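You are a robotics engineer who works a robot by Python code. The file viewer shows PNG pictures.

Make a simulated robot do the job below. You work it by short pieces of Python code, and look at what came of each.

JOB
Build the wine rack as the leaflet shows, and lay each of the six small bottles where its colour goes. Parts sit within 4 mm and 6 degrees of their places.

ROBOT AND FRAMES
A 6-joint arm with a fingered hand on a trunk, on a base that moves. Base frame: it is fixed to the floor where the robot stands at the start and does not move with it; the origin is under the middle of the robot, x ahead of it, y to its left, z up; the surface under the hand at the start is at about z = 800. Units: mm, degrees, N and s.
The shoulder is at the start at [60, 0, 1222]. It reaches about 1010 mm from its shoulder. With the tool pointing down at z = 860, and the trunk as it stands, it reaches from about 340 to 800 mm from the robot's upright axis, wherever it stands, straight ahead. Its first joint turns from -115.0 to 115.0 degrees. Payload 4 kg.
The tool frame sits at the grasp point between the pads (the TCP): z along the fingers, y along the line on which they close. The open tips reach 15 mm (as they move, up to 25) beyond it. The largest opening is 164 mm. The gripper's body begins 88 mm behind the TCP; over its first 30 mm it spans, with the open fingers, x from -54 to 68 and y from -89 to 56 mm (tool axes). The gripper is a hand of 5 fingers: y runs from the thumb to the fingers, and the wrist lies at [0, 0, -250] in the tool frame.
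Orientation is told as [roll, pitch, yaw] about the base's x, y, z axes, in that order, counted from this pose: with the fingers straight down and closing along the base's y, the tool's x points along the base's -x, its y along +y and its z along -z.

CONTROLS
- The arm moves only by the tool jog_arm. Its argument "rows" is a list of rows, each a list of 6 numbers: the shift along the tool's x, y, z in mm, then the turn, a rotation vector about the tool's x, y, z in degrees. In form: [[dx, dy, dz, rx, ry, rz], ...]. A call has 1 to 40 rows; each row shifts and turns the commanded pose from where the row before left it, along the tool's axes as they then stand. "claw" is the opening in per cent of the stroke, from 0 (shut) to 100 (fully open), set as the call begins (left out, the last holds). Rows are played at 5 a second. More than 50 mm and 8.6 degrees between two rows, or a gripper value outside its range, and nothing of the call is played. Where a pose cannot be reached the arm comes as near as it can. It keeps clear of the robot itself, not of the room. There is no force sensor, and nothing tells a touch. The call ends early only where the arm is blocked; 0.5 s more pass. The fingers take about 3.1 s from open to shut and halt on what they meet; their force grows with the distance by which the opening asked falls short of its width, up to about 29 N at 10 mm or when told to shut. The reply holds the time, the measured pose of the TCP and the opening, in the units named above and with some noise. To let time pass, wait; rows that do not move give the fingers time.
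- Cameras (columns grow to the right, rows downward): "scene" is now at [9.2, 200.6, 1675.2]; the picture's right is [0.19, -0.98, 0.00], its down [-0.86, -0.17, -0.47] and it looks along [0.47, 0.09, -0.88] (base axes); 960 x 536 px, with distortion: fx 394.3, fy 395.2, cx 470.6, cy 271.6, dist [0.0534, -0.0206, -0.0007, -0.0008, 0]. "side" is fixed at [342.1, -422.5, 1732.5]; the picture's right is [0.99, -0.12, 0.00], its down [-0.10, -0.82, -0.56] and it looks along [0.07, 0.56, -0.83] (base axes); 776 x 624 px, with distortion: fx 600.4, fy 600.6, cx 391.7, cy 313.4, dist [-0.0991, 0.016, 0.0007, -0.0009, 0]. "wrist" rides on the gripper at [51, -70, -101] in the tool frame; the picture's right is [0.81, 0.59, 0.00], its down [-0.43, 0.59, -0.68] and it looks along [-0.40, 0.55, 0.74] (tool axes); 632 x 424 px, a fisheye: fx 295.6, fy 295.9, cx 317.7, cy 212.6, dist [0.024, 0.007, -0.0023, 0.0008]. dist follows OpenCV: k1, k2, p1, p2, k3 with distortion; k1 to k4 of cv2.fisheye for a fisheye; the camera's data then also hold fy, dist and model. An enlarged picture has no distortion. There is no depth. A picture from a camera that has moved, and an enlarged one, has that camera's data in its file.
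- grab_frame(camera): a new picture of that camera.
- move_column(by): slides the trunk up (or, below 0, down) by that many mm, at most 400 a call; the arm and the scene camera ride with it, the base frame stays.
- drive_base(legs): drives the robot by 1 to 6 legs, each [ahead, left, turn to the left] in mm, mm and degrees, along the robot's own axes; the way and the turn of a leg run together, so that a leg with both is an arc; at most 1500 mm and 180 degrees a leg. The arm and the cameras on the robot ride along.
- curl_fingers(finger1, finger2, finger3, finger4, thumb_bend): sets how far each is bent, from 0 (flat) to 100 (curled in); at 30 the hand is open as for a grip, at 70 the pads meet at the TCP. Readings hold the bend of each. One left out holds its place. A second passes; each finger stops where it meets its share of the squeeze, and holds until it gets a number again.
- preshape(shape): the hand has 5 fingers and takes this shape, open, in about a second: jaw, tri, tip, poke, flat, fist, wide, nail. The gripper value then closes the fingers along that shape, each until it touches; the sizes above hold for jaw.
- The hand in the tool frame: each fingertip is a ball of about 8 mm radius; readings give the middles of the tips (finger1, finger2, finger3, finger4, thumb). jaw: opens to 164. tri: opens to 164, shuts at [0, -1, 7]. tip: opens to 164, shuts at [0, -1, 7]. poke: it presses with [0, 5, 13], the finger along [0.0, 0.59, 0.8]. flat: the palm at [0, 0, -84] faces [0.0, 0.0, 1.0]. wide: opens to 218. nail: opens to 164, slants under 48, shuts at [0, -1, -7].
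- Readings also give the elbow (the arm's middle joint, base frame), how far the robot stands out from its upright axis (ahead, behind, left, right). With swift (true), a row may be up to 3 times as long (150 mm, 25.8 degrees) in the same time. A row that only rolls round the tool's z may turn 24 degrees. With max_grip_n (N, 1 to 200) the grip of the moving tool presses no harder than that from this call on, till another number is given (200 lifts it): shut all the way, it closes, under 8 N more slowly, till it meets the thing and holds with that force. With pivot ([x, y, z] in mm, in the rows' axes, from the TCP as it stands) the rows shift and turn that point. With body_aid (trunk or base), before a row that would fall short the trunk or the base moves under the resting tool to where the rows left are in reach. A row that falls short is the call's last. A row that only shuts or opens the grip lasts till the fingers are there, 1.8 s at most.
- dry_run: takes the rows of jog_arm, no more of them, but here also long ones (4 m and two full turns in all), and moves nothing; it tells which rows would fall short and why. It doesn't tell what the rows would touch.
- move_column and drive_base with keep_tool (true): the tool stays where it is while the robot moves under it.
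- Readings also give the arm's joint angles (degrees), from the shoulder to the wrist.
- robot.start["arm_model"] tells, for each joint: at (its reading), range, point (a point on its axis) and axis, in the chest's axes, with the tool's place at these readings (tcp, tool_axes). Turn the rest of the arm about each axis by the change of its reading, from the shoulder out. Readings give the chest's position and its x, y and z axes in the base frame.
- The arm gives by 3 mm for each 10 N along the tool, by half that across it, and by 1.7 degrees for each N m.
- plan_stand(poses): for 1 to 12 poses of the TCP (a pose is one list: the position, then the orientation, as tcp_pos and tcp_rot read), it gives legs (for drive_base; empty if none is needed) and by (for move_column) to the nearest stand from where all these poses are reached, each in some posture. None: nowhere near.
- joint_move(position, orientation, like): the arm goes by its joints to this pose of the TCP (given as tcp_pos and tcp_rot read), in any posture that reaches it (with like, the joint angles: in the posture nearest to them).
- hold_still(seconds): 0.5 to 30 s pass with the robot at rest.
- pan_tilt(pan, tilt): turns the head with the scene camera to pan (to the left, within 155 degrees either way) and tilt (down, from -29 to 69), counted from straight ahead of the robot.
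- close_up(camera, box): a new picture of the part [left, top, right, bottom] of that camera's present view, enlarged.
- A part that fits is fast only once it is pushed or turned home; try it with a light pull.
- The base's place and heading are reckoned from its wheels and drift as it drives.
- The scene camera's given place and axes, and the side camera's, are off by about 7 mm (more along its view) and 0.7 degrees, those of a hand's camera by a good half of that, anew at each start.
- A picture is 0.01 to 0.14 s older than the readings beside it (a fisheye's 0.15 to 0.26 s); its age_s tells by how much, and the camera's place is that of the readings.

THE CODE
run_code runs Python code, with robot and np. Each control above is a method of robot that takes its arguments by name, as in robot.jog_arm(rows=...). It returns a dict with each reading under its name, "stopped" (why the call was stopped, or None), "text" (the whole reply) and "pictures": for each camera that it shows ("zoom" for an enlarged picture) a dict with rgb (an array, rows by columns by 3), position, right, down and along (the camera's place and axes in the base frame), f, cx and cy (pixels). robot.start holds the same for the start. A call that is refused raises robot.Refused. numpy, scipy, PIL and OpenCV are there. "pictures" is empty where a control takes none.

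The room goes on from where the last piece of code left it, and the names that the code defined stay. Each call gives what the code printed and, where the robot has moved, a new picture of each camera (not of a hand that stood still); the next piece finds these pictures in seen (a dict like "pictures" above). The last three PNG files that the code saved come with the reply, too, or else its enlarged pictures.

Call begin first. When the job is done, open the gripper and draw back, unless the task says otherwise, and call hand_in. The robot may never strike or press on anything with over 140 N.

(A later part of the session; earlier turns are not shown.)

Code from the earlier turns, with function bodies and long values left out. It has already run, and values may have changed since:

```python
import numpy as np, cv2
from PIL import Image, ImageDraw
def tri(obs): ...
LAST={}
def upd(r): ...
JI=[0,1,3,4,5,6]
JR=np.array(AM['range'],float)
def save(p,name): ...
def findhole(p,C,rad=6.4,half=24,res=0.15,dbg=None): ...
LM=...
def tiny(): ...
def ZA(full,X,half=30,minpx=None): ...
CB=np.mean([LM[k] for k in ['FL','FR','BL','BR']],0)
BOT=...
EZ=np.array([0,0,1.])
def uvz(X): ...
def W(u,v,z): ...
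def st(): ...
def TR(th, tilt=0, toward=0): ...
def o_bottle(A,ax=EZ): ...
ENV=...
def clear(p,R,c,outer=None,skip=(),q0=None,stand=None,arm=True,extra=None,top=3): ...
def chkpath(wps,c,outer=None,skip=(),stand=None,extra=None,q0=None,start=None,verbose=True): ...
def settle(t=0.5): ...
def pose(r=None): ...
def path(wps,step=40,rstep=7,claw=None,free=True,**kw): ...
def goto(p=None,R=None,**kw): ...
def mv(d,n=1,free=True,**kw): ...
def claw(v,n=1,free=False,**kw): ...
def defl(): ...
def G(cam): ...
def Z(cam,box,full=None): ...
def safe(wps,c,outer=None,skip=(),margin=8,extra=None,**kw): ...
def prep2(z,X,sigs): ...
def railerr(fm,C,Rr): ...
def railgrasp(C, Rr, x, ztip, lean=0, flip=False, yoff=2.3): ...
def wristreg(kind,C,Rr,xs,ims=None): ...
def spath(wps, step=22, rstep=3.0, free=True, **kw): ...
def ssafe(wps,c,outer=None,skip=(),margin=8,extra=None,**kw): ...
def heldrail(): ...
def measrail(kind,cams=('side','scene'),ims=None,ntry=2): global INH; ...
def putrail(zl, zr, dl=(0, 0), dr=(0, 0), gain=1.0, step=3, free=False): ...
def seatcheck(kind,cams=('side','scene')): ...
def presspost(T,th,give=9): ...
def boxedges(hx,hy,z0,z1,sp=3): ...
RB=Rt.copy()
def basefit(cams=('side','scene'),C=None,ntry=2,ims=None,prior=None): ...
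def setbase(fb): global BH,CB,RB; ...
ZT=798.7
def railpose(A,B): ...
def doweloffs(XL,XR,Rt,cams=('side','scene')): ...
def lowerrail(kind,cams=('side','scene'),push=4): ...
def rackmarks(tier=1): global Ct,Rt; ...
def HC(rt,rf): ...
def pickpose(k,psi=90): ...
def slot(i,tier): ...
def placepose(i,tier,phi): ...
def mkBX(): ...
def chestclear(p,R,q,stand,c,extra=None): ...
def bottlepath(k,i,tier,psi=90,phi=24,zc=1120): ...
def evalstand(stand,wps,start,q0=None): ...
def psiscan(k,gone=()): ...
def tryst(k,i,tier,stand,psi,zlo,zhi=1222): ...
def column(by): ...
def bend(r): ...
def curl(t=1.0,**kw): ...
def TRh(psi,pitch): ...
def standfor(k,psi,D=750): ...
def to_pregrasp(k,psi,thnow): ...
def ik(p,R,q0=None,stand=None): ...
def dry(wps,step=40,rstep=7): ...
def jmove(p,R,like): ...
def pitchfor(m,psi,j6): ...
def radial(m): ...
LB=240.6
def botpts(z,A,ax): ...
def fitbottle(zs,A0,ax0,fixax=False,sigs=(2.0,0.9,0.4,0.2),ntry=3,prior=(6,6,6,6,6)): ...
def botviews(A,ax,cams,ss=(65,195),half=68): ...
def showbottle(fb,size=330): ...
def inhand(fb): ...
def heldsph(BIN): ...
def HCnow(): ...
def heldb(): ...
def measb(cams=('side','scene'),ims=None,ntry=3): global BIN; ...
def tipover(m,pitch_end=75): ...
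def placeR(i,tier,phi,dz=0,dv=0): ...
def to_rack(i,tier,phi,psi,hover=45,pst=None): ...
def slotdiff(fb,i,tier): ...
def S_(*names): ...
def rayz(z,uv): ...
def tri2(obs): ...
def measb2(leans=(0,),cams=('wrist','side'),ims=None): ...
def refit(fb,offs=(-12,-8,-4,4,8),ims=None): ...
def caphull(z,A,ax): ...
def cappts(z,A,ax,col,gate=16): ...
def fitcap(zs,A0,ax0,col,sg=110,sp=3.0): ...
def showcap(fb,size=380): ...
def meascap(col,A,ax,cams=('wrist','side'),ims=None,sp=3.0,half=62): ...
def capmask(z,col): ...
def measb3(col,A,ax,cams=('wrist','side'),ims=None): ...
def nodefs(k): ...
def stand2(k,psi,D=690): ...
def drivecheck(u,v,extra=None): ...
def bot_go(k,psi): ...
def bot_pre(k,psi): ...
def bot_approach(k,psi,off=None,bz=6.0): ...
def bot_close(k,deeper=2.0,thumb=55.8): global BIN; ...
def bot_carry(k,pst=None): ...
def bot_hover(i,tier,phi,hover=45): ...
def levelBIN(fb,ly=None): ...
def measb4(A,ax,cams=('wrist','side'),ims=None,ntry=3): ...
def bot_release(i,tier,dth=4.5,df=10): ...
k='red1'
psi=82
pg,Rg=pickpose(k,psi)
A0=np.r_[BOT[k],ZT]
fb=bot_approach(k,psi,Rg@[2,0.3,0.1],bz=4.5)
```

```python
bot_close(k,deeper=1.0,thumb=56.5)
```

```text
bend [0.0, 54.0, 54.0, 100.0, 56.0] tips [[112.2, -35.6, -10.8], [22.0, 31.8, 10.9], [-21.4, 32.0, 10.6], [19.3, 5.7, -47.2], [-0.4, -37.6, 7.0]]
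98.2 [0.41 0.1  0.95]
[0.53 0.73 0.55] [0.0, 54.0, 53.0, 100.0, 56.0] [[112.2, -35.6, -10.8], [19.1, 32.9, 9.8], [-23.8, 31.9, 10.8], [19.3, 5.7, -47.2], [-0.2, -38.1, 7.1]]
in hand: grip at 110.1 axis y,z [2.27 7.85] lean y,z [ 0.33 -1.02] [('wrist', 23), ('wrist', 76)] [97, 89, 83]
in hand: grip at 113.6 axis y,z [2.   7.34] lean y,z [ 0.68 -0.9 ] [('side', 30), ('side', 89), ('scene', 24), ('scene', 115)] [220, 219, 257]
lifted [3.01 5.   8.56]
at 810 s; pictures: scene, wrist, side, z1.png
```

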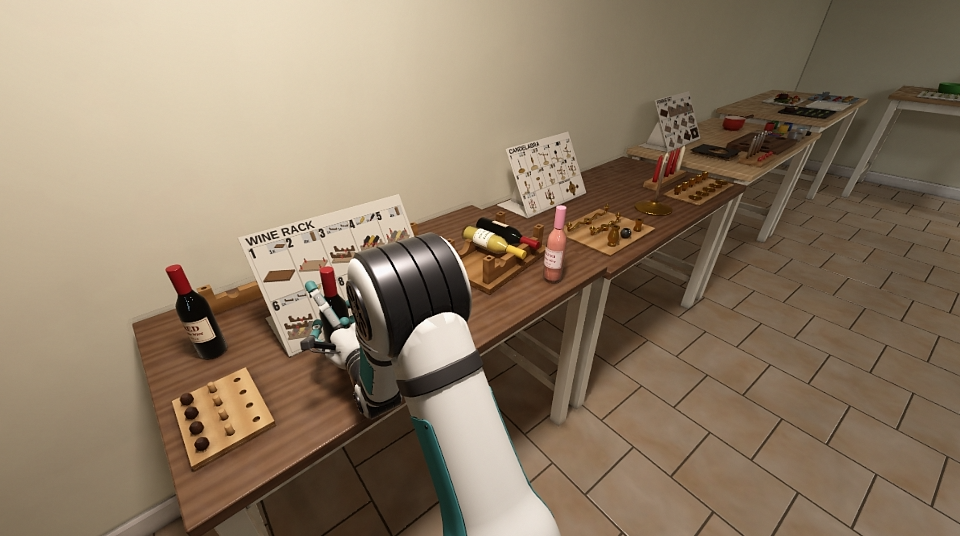

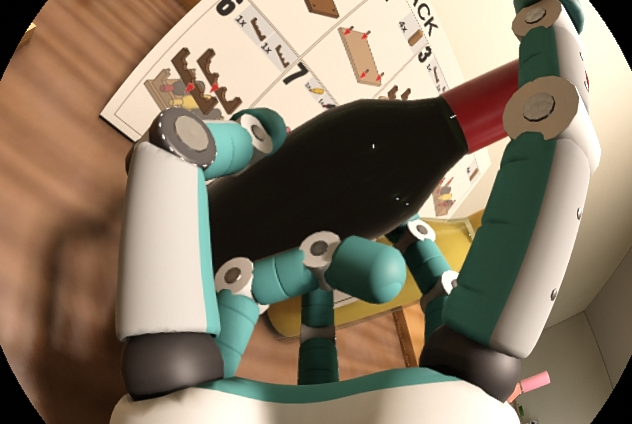

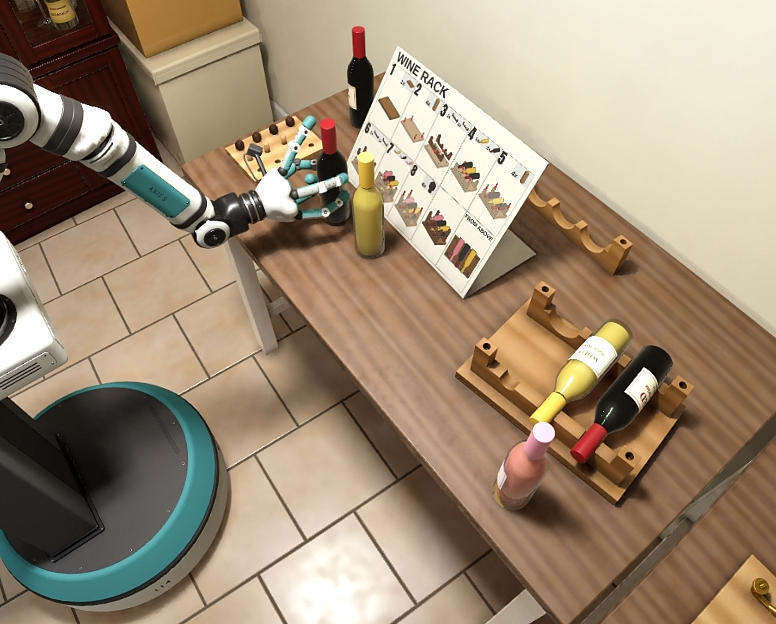

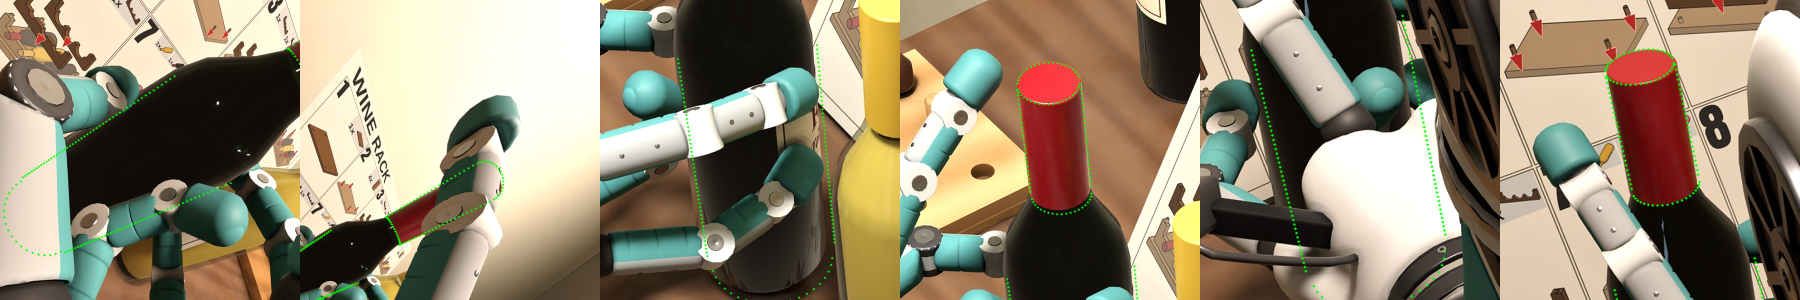

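```python
BIN=(np.array([-110.3,1.5,7.5]),np.array([1.,0,0]))
bot_carry(k)
bot_hover(-1,1,24,hover=55)
A,ax=heldb();p,R=pose()
def measpiv(col,leans,ims=None,cams=('wrist','side')):
    p,R=pose();g=-BIN[0][0]/BIN[1][0];c=BIN[0]+BIN[1]*g;best=None;zs=None
    for lz in leans:
        a_=np.array([np.cos(np.radians(lz)),BIN[1][1],np.sin(np.radians(lz))]);a_/=np.linalg.norm(a_);A=p+R@(c-a_*g);ax=R@a_
        if zs is None: zs=botviews(A,ax,cams,ss=(125,212),half=62)
        C=[fitbottle(zs,A,ax,ntry=1,sigs=(1.4,0.7,0.35,0.2),prior=(3,3,3,4,4))]
        try:
            fc=fitcap([z for z in zs[1::2]],A,ax,col)
            if np.linalg.norm(fc['A']+fc['ax']*g-(A+ax*g))<8: C.append(fitbottle(zs,fc['A'],fc['ax'],ntry=1,sigs=(0.6,0.35,0.2),prior=(2,2,2,3,3)))
        except Exception as e: print('cap',e)
        for f in C:
            f['s']=max(f['alt'])-((f['A']+f['ax']*g-(A+ax*g))**2).sum()/4
            if best is None or f['s']>best['s']: best=f
    if ims is not None: ims.append(showbottle(best,330))
    inhand(best);return best
ims=[];fb=measpiv('red',(-10,-4,-16),ims);slotdiff(fb,-1,1);Image.fromarray(ims[0]).save('a.png')
```

```text
path [(26.9, 'table', 'held'), (31.1, 'wh1', 'f3'), (68.9, 'leaflet', 'held'), (160.9, 'tray', 'th')] ikerr 0.0 qmin [  9.  21. 121.  -1. -65.  91.] qmax [  9.  31. 133.  -1. -63.  91.]
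chest 204.92635133622719
path [(130.1, 'wh1', 'held'), (263.2, 'leaflet', 'held'), (277.2, 'table', 'held'), (302.0, 'tray', 'held')] ikerr 0.0 qmin [  4.   4. 137.  -1. -58.  90.] qmax [  8.  15. 142.   0. -44.  90.]
drive clearance (59.9, 'wh1', 'held')
robot (array([213.85,  22.84]), np.float64(-0.6165006568025468)) None
localize ['B2R', 'FL', 'FR', 'BL'] shift [-3.21 11.62] rot 0.634 res [0.36 0.03 0.18 0.46]
t 823.5 tcp [ 690.66  109.16 1204.8 ] uvz [ 250.8  652.7 1204.8] rpy [  -0.6    78.1  -154.88] w 98.2 J [4.6, 3.7, 0.0, 141.6, -0.2, -43.6, 90.3]
[[112.2, -35.6, -10.8], [18.5, 33.0, 9.7], [-23.8, 31.9, 10.8], [19.3, 5.7, -47.2], [-0.2, -38.1, 7.1]]
85.66768037573694 33.0 48.0
path [(110.9, 'leaflet', 'thtip'), (179.2, 'B1', 'held'), (192.1, 'N1', 'held'), (200.3, 's01', 'held')] ikerr 0.0 qmin [  4.   1. 134.  -0. -33.  90.] qmax [  4.   2. 140.   0. -11.  90.]
path [(110.8, 'leaflet', 'thtip'), (187.0, 'B1', 'held'), (194.0, 'N1', 'held'), (206.6, 's01', 'held')] ikerr 0.1 qmin [  4.   1. 124.  -1.   1.  90.] qmax [  4.   2. 129.  -0.  12.  91.]
joint_move took 1.2 [4.6, 1.6, 0.0, 124.0, 0.6, 12.3, 89.4]
path [(110.4, 'leaflet', 'thtip'), (202.6, 'N1', 'held'), (206.1, 'B1', 'held'), (216.0, 'rose', 'held')] ikerr 0.0 qmin [ 4.  5. 86. -0. 25. 90.] qmax [  4.  23. 117.  -0.  71.  90.]
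path [(55.4, 'leaflet', 'held'), (133.3, 'rose', 'f1tip'), (174.5, 'B1', 'held'), (183.0, 'N1', 'held')] ikerr 0.0 qmin [   4.   21.   87.   -0.   59. -106.] qmax [  7.  23. 100.  -0.  70.  80.]
path [(15.4, 'B1', 'held'), (30.3, 'N1', 'held'), (34.4, 's01', 'held'), (67.5, 'base', 'held')] ikerr 0.0 qmin [  -4.   22.  102.  -40.   39. -103.] qmax [  6.  39. 108.  -4.  55. -62.]
t 839.5 tcp [663.64  68.88 926.67] uvz [272.16 609.17 926.67] rpy [-23.93   0.    38.97] w 98.2 J [-3.7, 38.4, 0.0, 107.6, -39.9, 38.6, -62.6]
[[112.2, -35.6, -10.8], [17.2, 22.3, 6.7], [-17.6, 21.1, 9.0], [19.3, 5.7, -47.2], [-0.2, -38.1, 7.1]]
cap need at least one array to concatenate
cap need at least one array to concatenate
cap need at least one array to concatenate
in hand: grip at 109.0 axis y,z [ 1.02 11.33] lean y,z [ 0.74 -5.42] [('wrist', 27), ('wrist', 40), ('side', 17), ('side', 24)] [109]
vs slot: at back rail [ 5.3  -0.58 46.42] at front rail [-2.58  0.14 59.42]
at 840 s; pictures: scene, wrist, side, a.png
```

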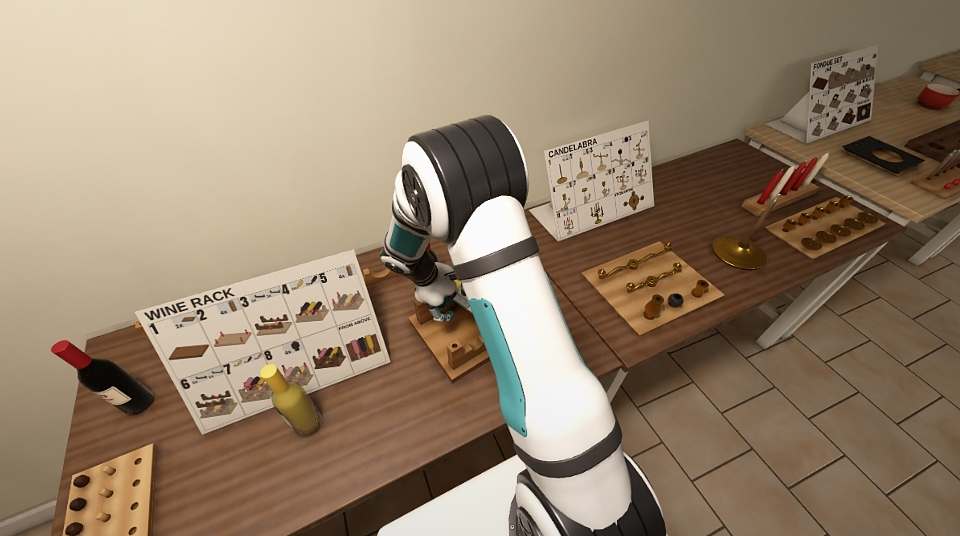

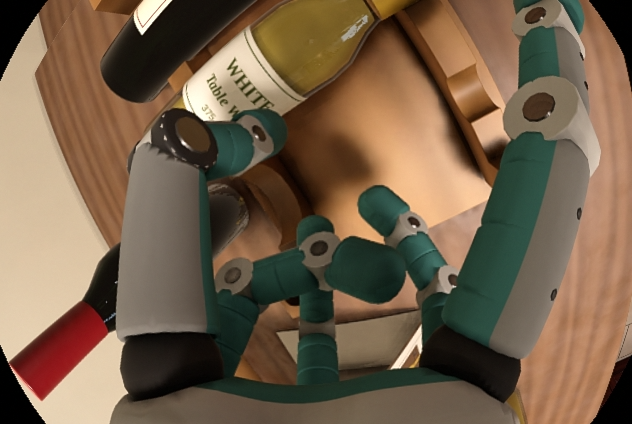

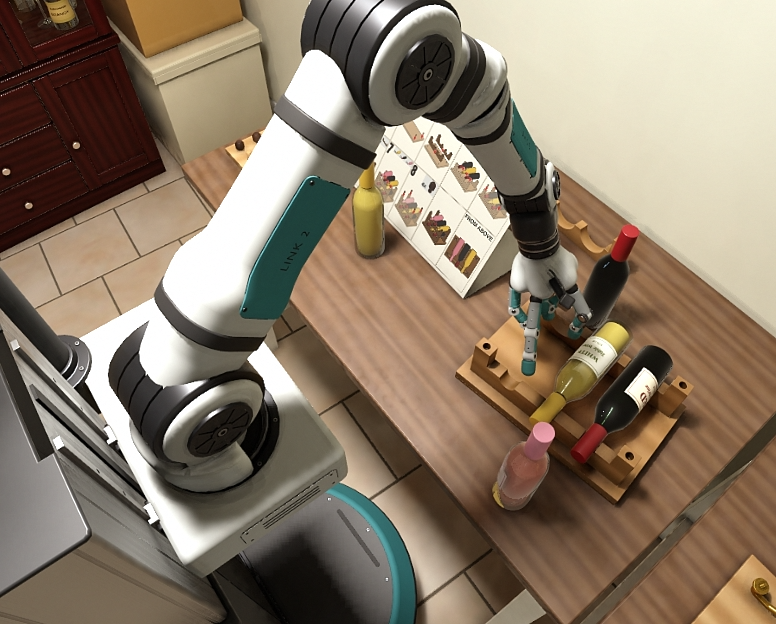

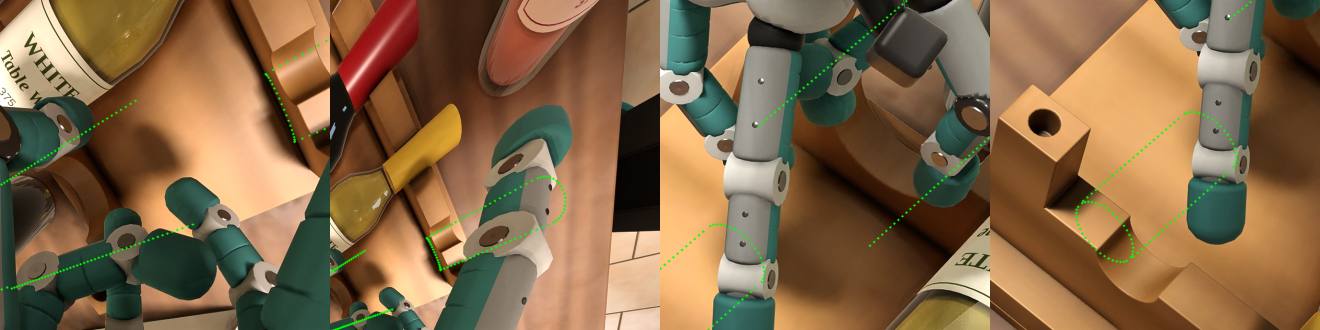

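```python
sd=G('side');fw=G('wrist')
z1=Z('side',[500,200,700,400],sd);Image.fromarray(z1['rgb']).save('a.png')
z2=Z('wrist',[0,150,300,420],fw);Image.fromarray(z2['rgb']).save('b.png')
T,e=tri([(sd,(630,231)),(fw,(27,381))]);print(uvz(T),e)
A0=np.r_[T[:2],ZT]
fb=fitbottle(botviews(A0,EZ,('side','wrist')),A0,EZ,ntry=4,prior=(8,)*5);print(uvz(fb['A']),np.degrees(uvz(fb['ax'])[:2]),fb['score'],fb['alt'],'board',RB.T@(fb['A']-CB))
Image.fromarray(showbottle(fb)).save('c.png');print(LAST['time_s'])
```

```text
[ 263.11  759.84 1037.25] [0.59, 0.59]
[263.33 760.95 798.19] [ 0.1  -0.26] [('side', 81), ('side', 155), ('wrist', 9), ('wrist', 117)] [364, 364, 363, 364] board [-64.71 167.04 -22.59]
839.5
at 840 s; pictures: a.png, b.png, c.png
```

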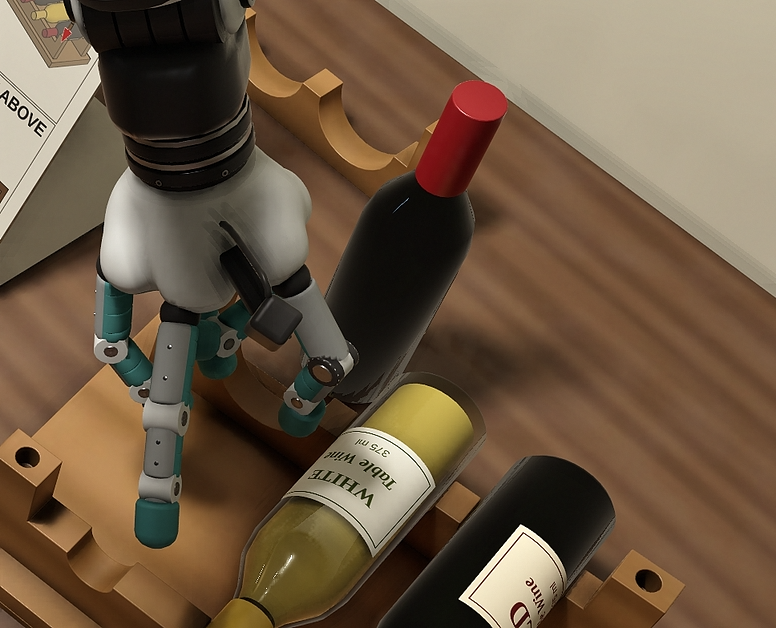

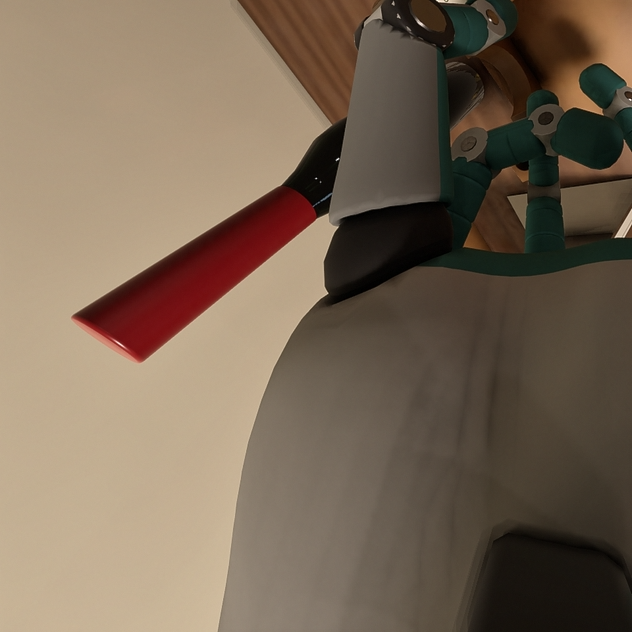

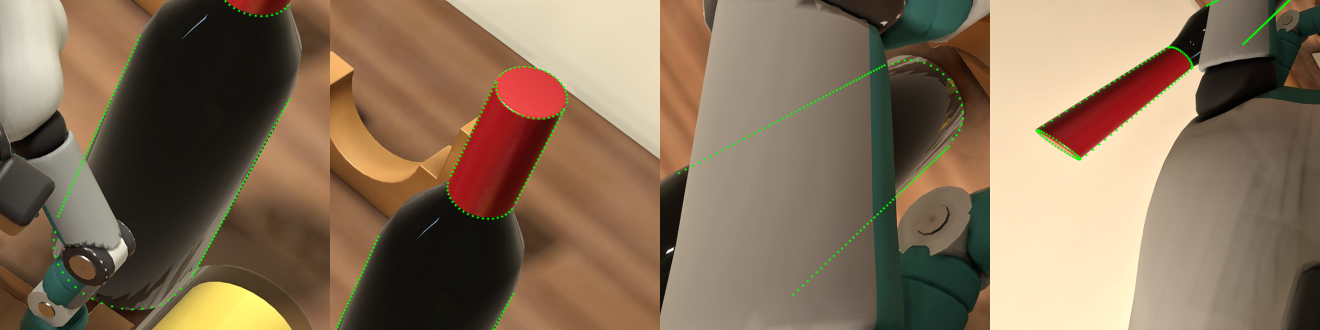

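```python
BOT['red1']=fb['A'][:2].copy();ENV['red1']=o_bottle(np.r_[BOT['red1'],ZT])
p,R=pose();print(clear(p,R,HCnow())[0])
safe([(p-R[:,2]*60-RB[:,1]*15,R),(W(200,520,1130),TR(369))],HCnow(),step=20,margin=10);settle()
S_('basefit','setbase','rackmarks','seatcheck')
sd=G('side')
for kk in ('FL','FR','BL','BR'):
    z=ZA(sd,LM[kk],30,minpx=8);h=findhole(z,LM[kk],half=20);print(kk,RB.T@(h['X']-LM[kk]) if h else None,h and round(h['r'],2),h and h['n'])
for i,c in((1,'red'),(0,'wh')):
    fb=measb4(*slot(i,1),cams=('side','wrist'));slotdiff(fb,i,1)
print(JR,JI);print(LAST['text'])
Image.fromarray(ZA(sd,CB+RB@[0,60,60],240)['rgb']).save('a.png')
```

```text
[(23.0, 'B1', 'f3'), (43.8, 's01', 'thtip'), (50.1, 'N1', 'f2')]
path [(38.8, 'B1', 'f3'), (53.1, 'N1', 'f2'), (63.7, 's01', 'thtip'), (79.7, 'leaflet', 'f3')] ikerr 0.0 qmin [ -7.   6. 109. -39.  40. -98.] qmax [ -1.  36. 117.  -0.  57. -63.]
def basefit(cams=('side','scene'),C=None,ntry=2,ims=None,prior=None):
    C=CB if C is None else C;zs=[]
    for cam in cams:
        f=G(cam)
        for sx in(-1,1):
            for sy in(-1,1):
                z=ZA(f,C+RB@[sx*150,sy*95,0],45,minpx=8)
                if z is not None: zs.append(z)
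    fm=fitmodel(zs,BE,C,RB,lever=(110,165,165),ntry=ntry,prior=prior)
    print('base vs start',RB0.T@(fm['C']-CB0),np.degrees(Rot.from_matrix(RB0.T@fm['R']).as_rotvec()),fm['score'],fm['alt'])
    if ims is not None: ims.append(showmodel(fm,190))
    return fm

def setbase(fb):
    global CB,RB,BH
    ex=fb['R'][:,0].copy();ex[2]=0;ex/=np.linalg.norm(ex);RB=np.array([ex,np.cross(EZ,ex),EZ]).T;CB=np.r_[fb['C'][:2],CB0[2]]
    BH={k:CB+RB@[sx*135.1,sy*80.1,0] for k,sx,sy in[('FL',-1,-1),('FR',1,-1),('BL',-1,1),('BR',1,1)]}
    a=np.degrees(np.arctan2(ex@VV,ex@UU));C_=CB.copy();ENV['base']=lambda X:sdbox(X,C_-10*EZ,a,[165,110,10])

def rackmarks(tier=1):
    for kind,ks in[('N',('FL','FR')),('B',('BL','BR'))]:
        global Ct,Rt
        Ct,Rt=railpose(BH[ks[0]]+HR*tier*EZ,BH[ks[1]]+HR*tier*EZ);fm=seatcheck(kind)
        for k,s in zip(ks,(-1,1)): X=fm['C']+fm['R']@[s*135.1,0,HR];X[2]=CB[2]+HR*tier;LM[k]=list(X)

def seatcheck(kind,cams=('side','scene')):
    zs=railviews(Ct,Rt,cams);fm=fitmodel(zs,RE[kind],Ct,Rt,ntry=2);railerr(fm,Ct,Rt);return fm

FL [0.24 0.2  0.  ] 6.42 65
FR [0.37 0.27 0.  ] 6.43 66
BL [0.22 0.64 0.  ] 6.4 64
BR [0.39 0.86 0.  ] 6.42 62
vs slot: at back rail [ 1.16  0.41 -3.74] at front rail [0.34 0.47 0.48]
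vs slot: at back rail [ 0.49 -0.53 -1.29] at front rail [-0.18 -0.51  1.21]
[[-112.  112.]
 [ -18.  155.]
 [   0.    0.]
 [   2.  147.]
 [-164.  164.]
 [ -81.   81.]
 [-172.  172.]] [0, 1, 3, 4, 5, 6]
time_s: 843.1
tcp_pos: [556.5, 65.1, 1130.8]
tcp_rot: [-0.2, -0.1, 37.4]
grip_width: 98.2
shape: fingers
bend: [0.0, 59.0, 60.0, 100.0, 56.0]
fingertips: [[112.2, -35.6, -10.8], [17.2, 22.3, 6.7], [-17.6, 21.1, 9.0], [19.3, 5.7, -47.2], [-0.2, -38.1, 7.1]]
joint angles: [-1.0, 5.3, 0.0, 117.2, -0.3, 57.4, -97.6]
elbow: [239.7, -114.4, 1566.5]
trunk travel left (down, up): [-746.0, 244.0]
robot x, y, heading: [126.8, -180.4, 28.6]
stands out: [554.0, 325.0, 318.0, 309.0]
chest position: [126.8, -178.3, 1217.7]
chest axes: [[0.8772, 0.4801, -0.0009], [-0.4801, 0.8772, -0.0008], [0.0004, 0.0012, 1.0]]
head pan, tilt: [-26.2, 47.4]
at 843 s; pictures: scene, wrist, side, a.png
```

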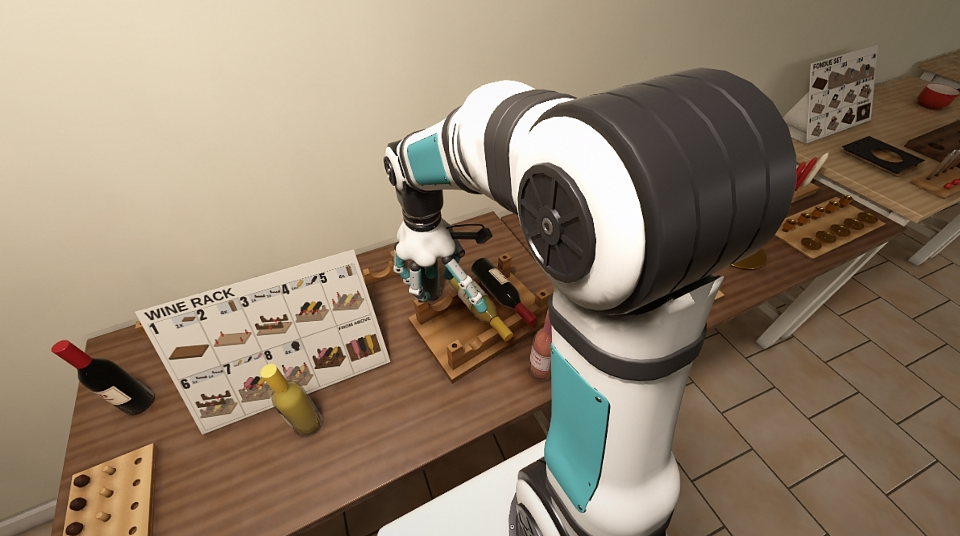

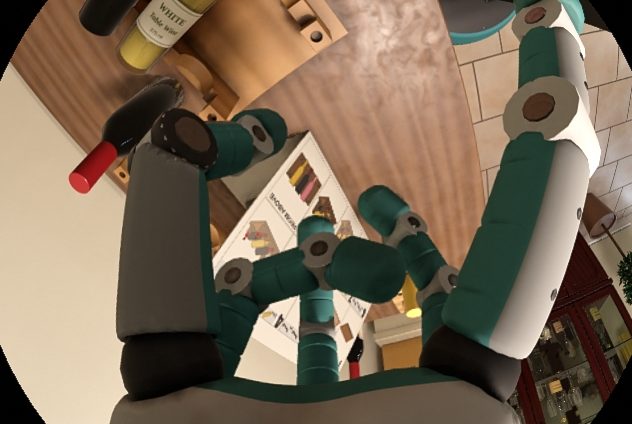

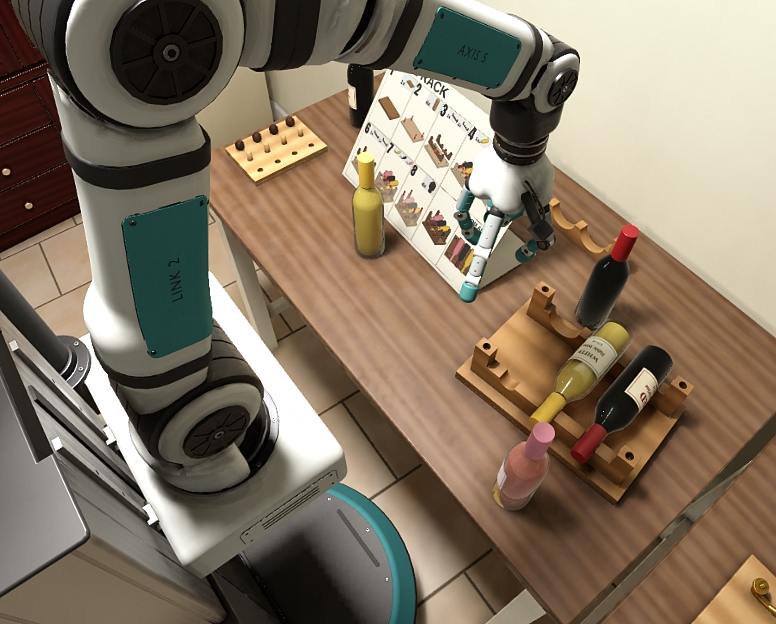

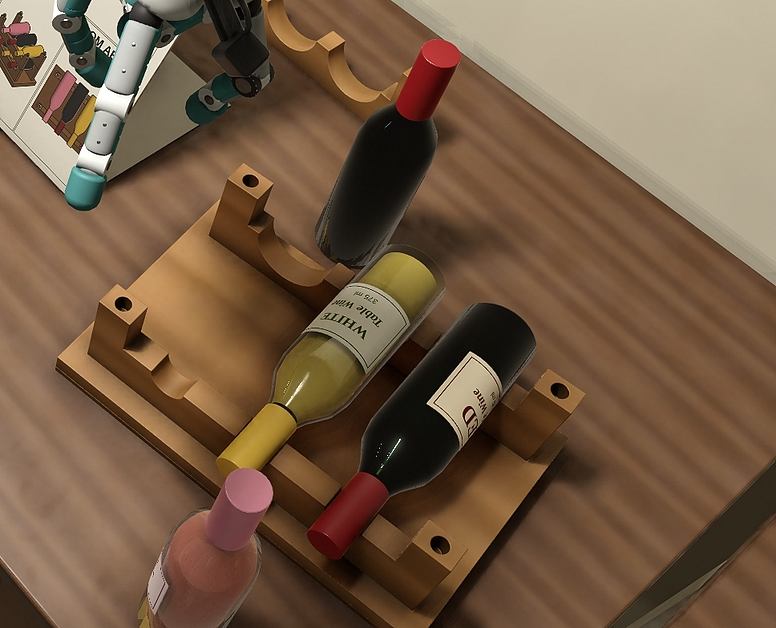

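```python
upd(robot.preshape(shape='tri'));claw(42,2,max_grip_n=200);settle(1.0);print(LAST['fingertips'],LAST['grip_width'])
A0=np.r_[BOT['red1'],ZT];Rg=TR(270);top=A0+[0,0,LB]
safe([(W(230,600,1150),TR(320)),(top+[0,0,60],Rg)],HCnow(),margin=10);settle()
fb=fitbottle(botviews(A0,EZ,('wrist','side'),ss=(150,210),half=55),A0,EZ,fixax=True);print(uvz(fb['A']-A0),fb['score'])
safe([(top+[0,0,5],Rg)],HCnow(),margin=5,step=10);settle()
fw=fitbottle(botviews(A0,EZ,('wrist',),ss=(170,225),half=45),A0,EZ,fixax=True,prior=(3,3,1,3,3));print('wrist',uvz(fw['A']-A0),fw['score'])
save(np.hstack([showbottle(fb,300),showbottle(fw,300)]),'a.png');st()
```

```text
[[112.9, -35.9, -11.2], [24.6, 34.0, 4.8], [-24.6, 34.1, 5.7], [-110.9, -36.1, -9.1], [-0.1, -42.1, 5.9]] 70.0
path [(47.7, 'leaflet', 'f1tip'), (51.5, 'red1', 'f2tip'), (184.3, 'rose', 'f1tip'), (191.6, 'B1', 'thtip')] ikerr 0.0 qmin [ -0.   8.  61.  -0.  58. -89.] qmax [  5.  46. 114.  -0.  72.  -5.]
[ 0.54 -1.8   0.27] [('wrist', 189), ('wrist', 202), ('side', 124), ('side', 126)]
path [(19.0, 'red1', 'f2tip'), (47.7, 'leaflet', 'f1tip'), (139.9, 'B1', 'thtip'), (148.1, 's01', 'thtip')] ikerr 0.0 qmin [ 5. 47. 62. -0. 67. -5.] qmax [ 5. 49. 64. -0. 70. -5.]
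wrist [ 0.98 -1.31  0.04] [('wrist', 167), ('wrist', 131)]
t 852.5 tcp [ 790.69  152.33 1044.07] uvz [ 263.42  760.92 1044.07] rpy [  0.   0. -60.] w 70.0 J [4.9, 48.6, 0.0, 65.1, 0.0, 66.3, -4.9]
at 852 s; pictures: scene, wrist, side, a.png
```

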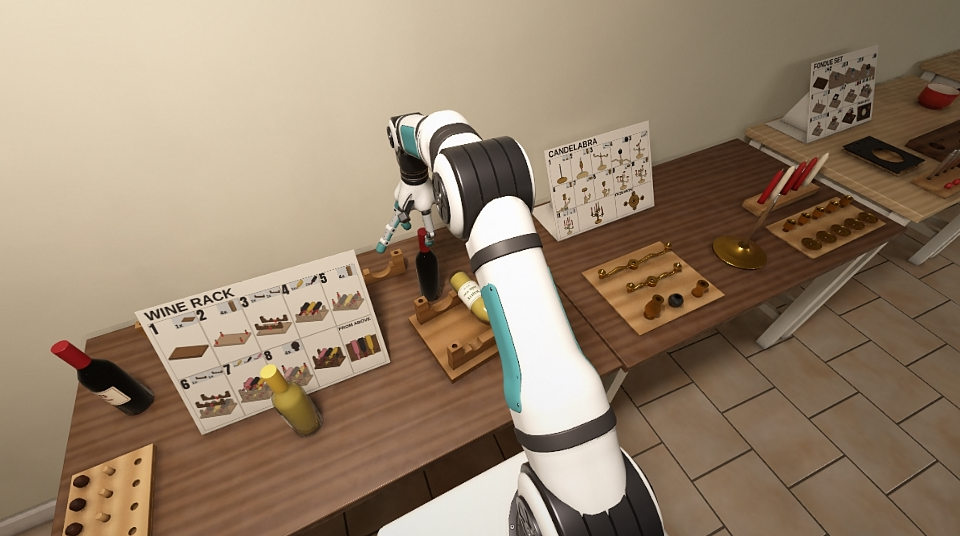

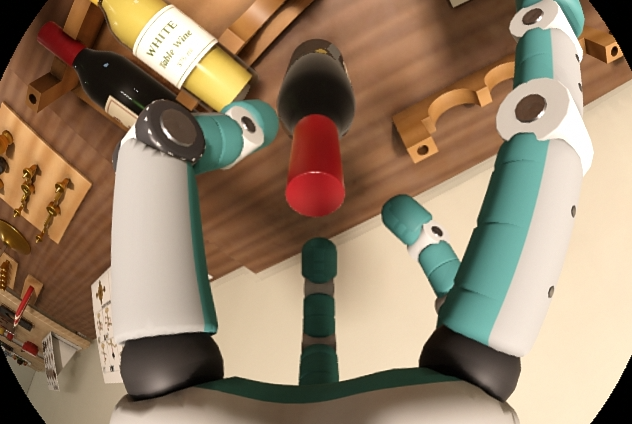

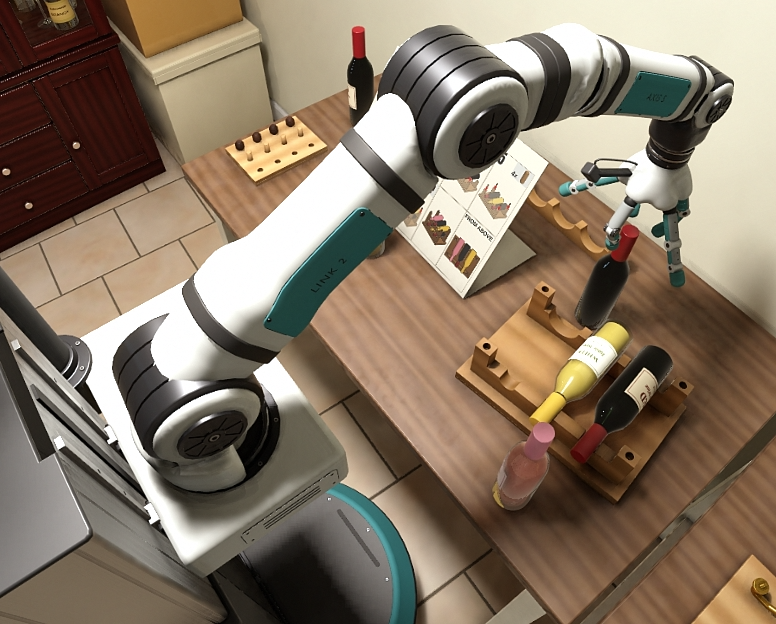

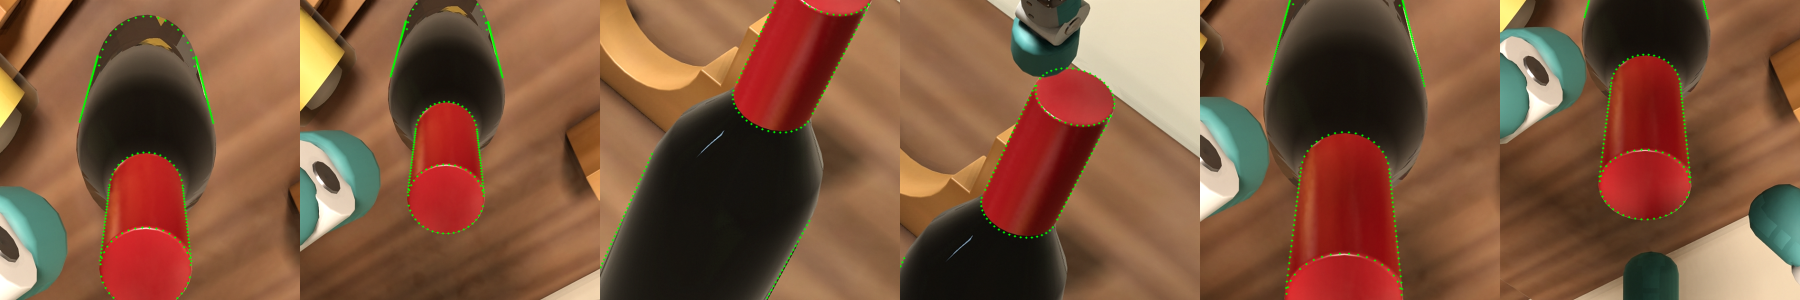

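```python
A0=np.r_[fw['A'][:2],ZT];top=A0+[0,0,LB]
goto(top-[0,0,32],Rg,step=8);settle();claw(0,2);settle(1.0);print(LAST['grip_width'],LAST['fingertips'],defl())
mv([0,0,10],5,free=False);settle();print(defl())
for i in range(2):
    p,R=pose();A=p-[0,0,LB-32];fb=fitbottle(botviews(A,EZ,('wrist','side'),ss=(100,210),half=55),A,EZ,prior=(3,3,3,3,3));print(uvz(fb['A']-A0),np.degrees(uvz(fb['ax'])[:2]),fb['score'])
    if i==0: settle(4)
save(showbottle(fb,300),'a.png')
```

```text
23.4 [[91.0, -29.1, 4.6], [9.9, 14.2, 7.7], [-11.4, 15.2, 5.8], [-92.6, -30.2, 3.2], [0.9, -19.7, 5.9]] [-0.05  0.76 -0.08]
[ 0.22 -0.41 -0.58]
[ 3.39 -3.07 10.56] [-0.99  0.73] [('wrist', 103), ('wrist', 139), ('side', 81), ('side', 89)]
[ 3.99 -2.57 10.56] [-1.25  0.49] [('wrist', 98), ('wrist', 139), ('side', 87), ('side', 90)]
at 864 s; pictures: scene, wrist, side, a.png
```

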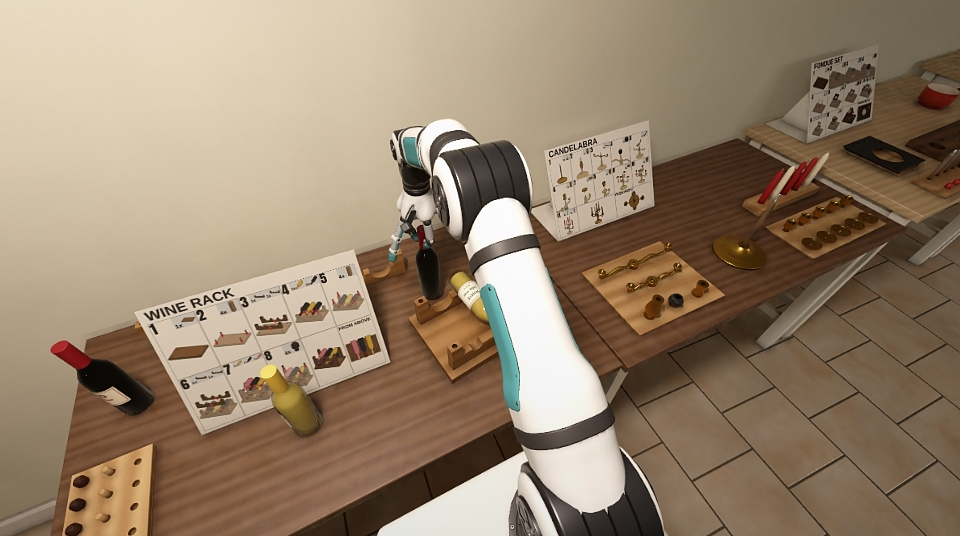

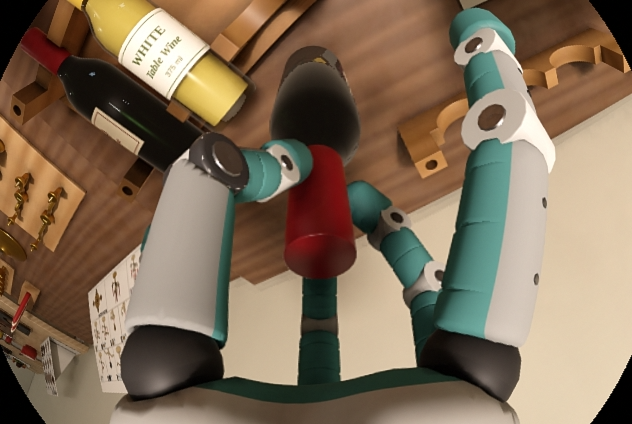

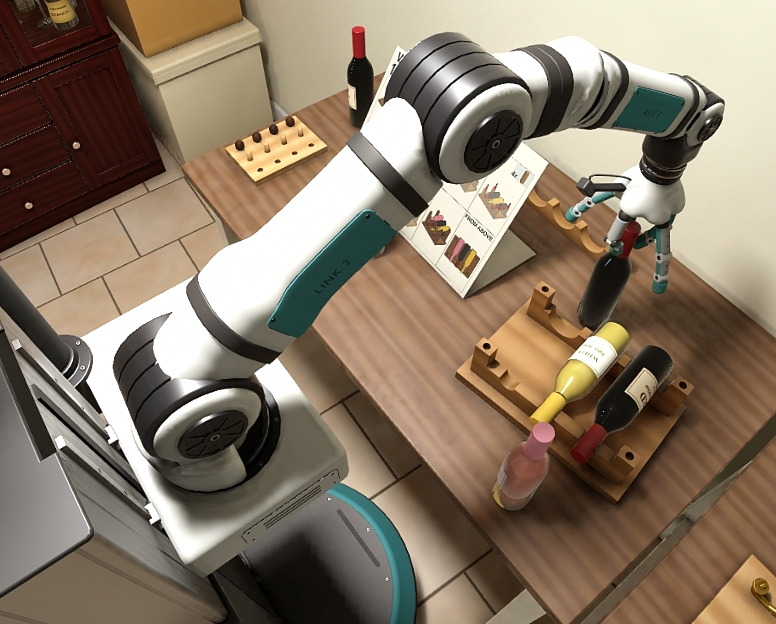

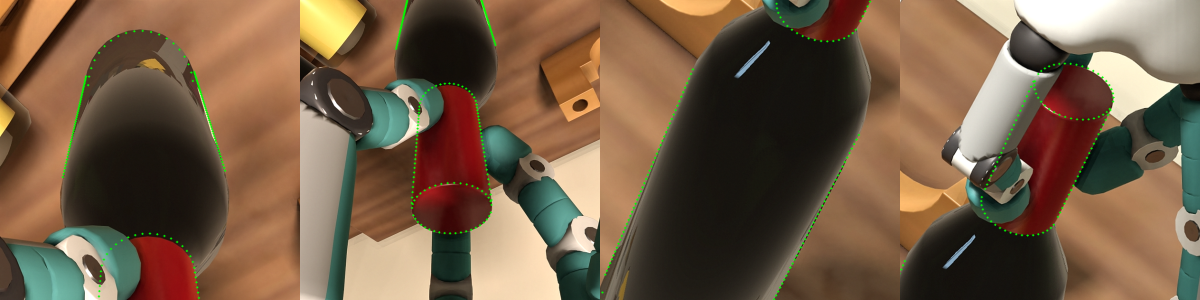

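```python
ENV.pop('red1');p,R=pose();BIN=(R.T@(fb['A']-p),R.T@fb['ax']);hs=heldsph(BIN)
tgt=W(70,460,p[2])
ssafe([(p+[0,0,125],R),(W(220,560,p[2]+125),R),(tgt+[0,0,90],R),(tgt,R)],HCnow(),extra=hs,step=18,margin=3);settle(1.0)
A,ax=heldb();fb=fitbottle(botviews(A,ax,('wrist','side'),ss=(60,210),half=55),A,ax,prior=(3,3,3,3,3));print(uvz(fb['A']),np.degrees(uvz(fb['ax'])[:2]),fb['score'])
gap=fb['A'][2]-ZT
if 3<gap<16:
    mv([0,0,-(gap-3)],4,free=False);settle();print(defl())
    for i in range(3): mv([0,0,-1.6],2,free=False);settle();print(defl())
save(showbottle(fb,300),'a.png')
```

```text
path [(5.5, 'table', 'held'), (17.9, 's01', 'held'), (28.9, 'N1', 'held'), (32.2, 'B1', 'held')] ikerr 0.0 qmin [-20.   2.  59.  -0.  39.  -5.] qmax [  5.  49. 128.  -0.  77.  20.]
[ 72.89 457.82 807.76] [-0.9  0.1] [('wrist', 85), ('wrist', 156), ('side', 72), ('side', 64)]
[ 0.32  1.43 -0.33]
[-0.86  0.94 -0.63]
[-0.64  0.93  0.37]
[0.41 1.61 2.87]
at 882 s; pictures: scene, wrist, side, a.png
```

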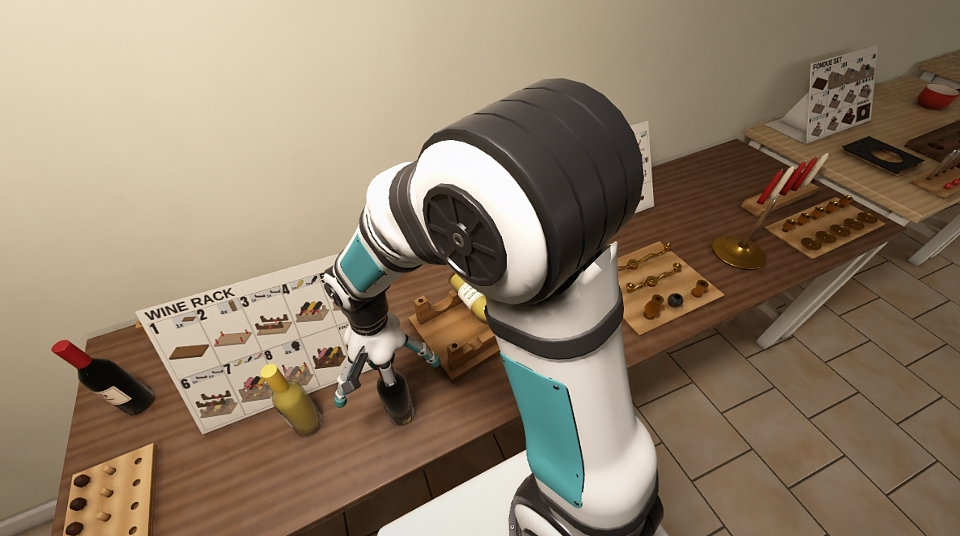

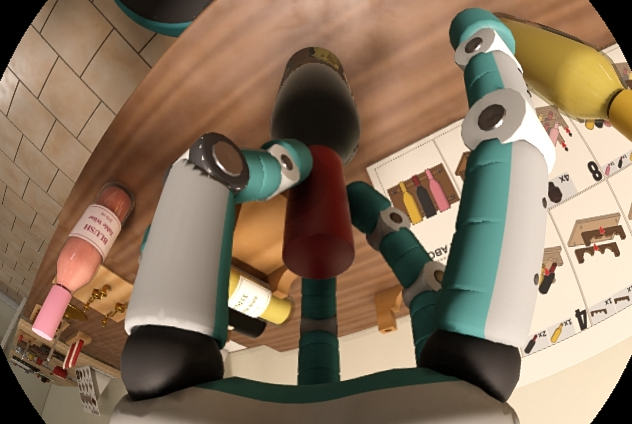

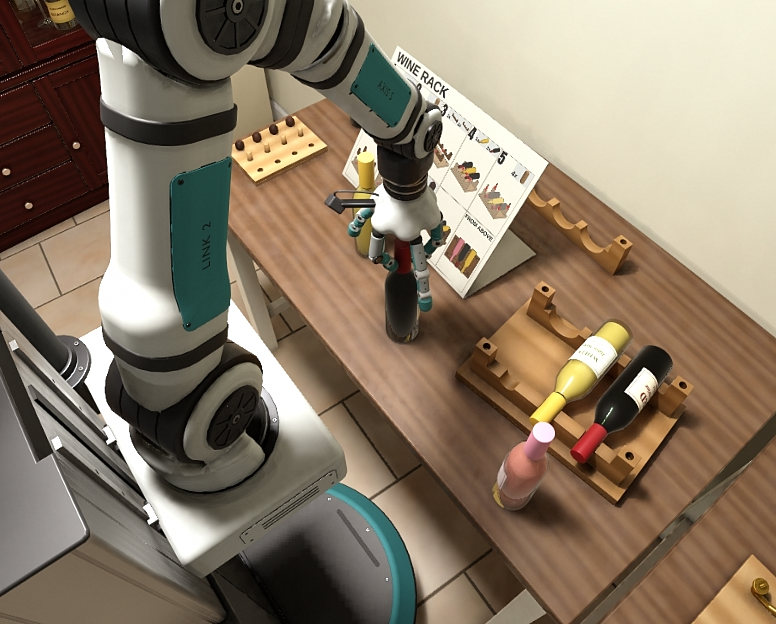

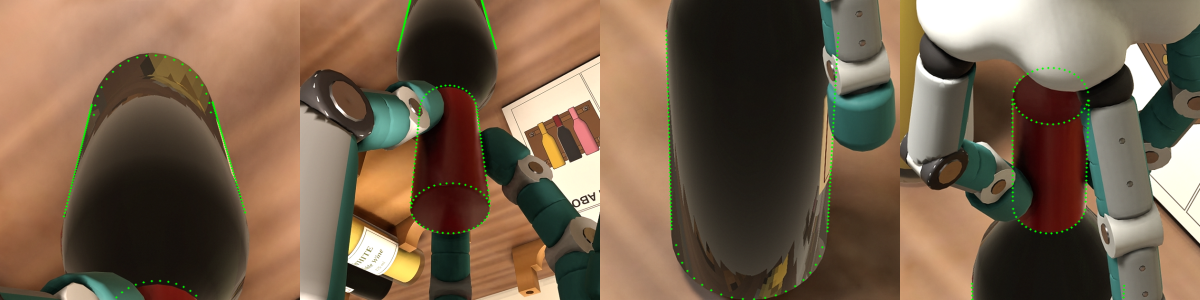

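```python
claw(42,2);settle(0.8);mv([0,0,60],5,free=False);mv([0,0,70],3);settle()
A0=np.r_[fb['A'][:2],ZT];fb=fitbottle(botviews(A0,EZ,('wrist','side')),A0,EZ,fixax=True,prior=(3,3,3,3,3));print(uvz(fb['A']),fb['score'])
BOT['red1']=fb['A'][:2].copy();ENV['red1']=o_bottle(np.r_[BOT['red1'],ZT])
# plan
BIN=(np.array([-97,-1,3.]),np.array([1.,0,0]));hs=heldsph(BIN);stand=(200,20,0,1218)
def qflip(q): q=np.array(q,float);q[4]+=180*(1 if q[4]<0 else -1);q[5]*=-1;q[6]+=180*(1 if q[6]<0 else -1);return q
for i,tier in((-1,1),(1,2),(0,2),(-1,2)):
  for phi,dz in((30,0),(45,15),(55,30),(65,60),(65,150)):
    pp,Rp=placeR(i,tier,phi,dz,-12);q,e=ik(pp,Rp,[0,40,0,100,125,-45,130],stand)
    o=clear(pp,Rp,HC(39,40),q0=q,stand=stand,top=3,skip=('red1',))[0] if tier==1 else ''
    print(i,tier,phi,dz,q[JI].round(),round(e,1),o)
tiny()
```

```text
[ 73.26 457.94 798.13] [('wrist', 144), ('wrist', 182), ('side', 94), ('side', 147)]
-1 1 30 0 [ -6.  49. 103. 127. -39. 132.] 0.0 [(3.7, 'B1', 'f3'), (6.8, 's01', 'thtip'), (14.4, 'base', 'f2tip')]
-1 1 45 15 [-12.  52. 102. 116. -52. 146.] 0.0 [(3.7, 'B1', 'f3'), (23.1, 'base', 'f2tip'), (23.1, 's01', 'thtip')]
-1 1 55 30 [-15.  55. 100. 111. -61. 151.] 0.1 [(3.7, 'B1', 'f3'), (32.8, 'base', 'f2'), (33.5, 'N1', 'f1')]
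-1 1 65 60 [-17.  56.  99. 108. -71. 154.] 0.1 [(3.7, 'B1', 'f3'), (35.2, 'N1', 'f2'), (46.8, 'leaflet', 'wrist')]
-1 1 65 150 [-17.  44. 104. 110. -73. 147.] 0.0 [(70.2, 'B1', 'f3'), (70.8, 'leaflet', 'palm'), (81.8, 'N1', 'f2')]
1 2 30 0 [ 11.  42. 100. 131. -39. 110.] 0.0 
1 2 45 15 [  5.  43. 103. 111. -47. 131.] 0.1 
1 2 55 30 [  2.  45. 103. 102. -55. 141.] 0.1 
1 2 65 60 [ -0.  45. 104.  96. -64. 146.] 0.1 
1 2 65 150 [ -0.  34. 106. 100. -66. 136.] 0.1 
0 2 30 0 [  3.  39. 104. 131. -41. 117.] 0.0 
0 2 45 15 [ -3.  42. 105. 115. -51. 136.] 0.0 
0 2 55 30 [ -6.  44. 105. 108. -59. 143.] 0.1 
0 2 65 60 [ -9.  45. 105. 103. -69. 147.] 0.1 
0 2 65 150 [ -9.  34. 107. 106. -71. 138.] 0.1 
-1 2 30 0 [ -6.  38. 107. 134. -44. 124.] 0.0 
-1 2 45 15 [-12.  41. 106. 120. -55. 139.] 0.0 
-1 2 55 30 [-15.  44. 105. 115. -64. 145.] 0.0 
-1 2 65 60 [-17.  45. 104. 110. -73. 148.] 0.0 
-1 2 65 150 [-17.  34. 106. 113. -76. 139.] 0.0
at 887 s; pictures: scene, wrist, side, t.png
```

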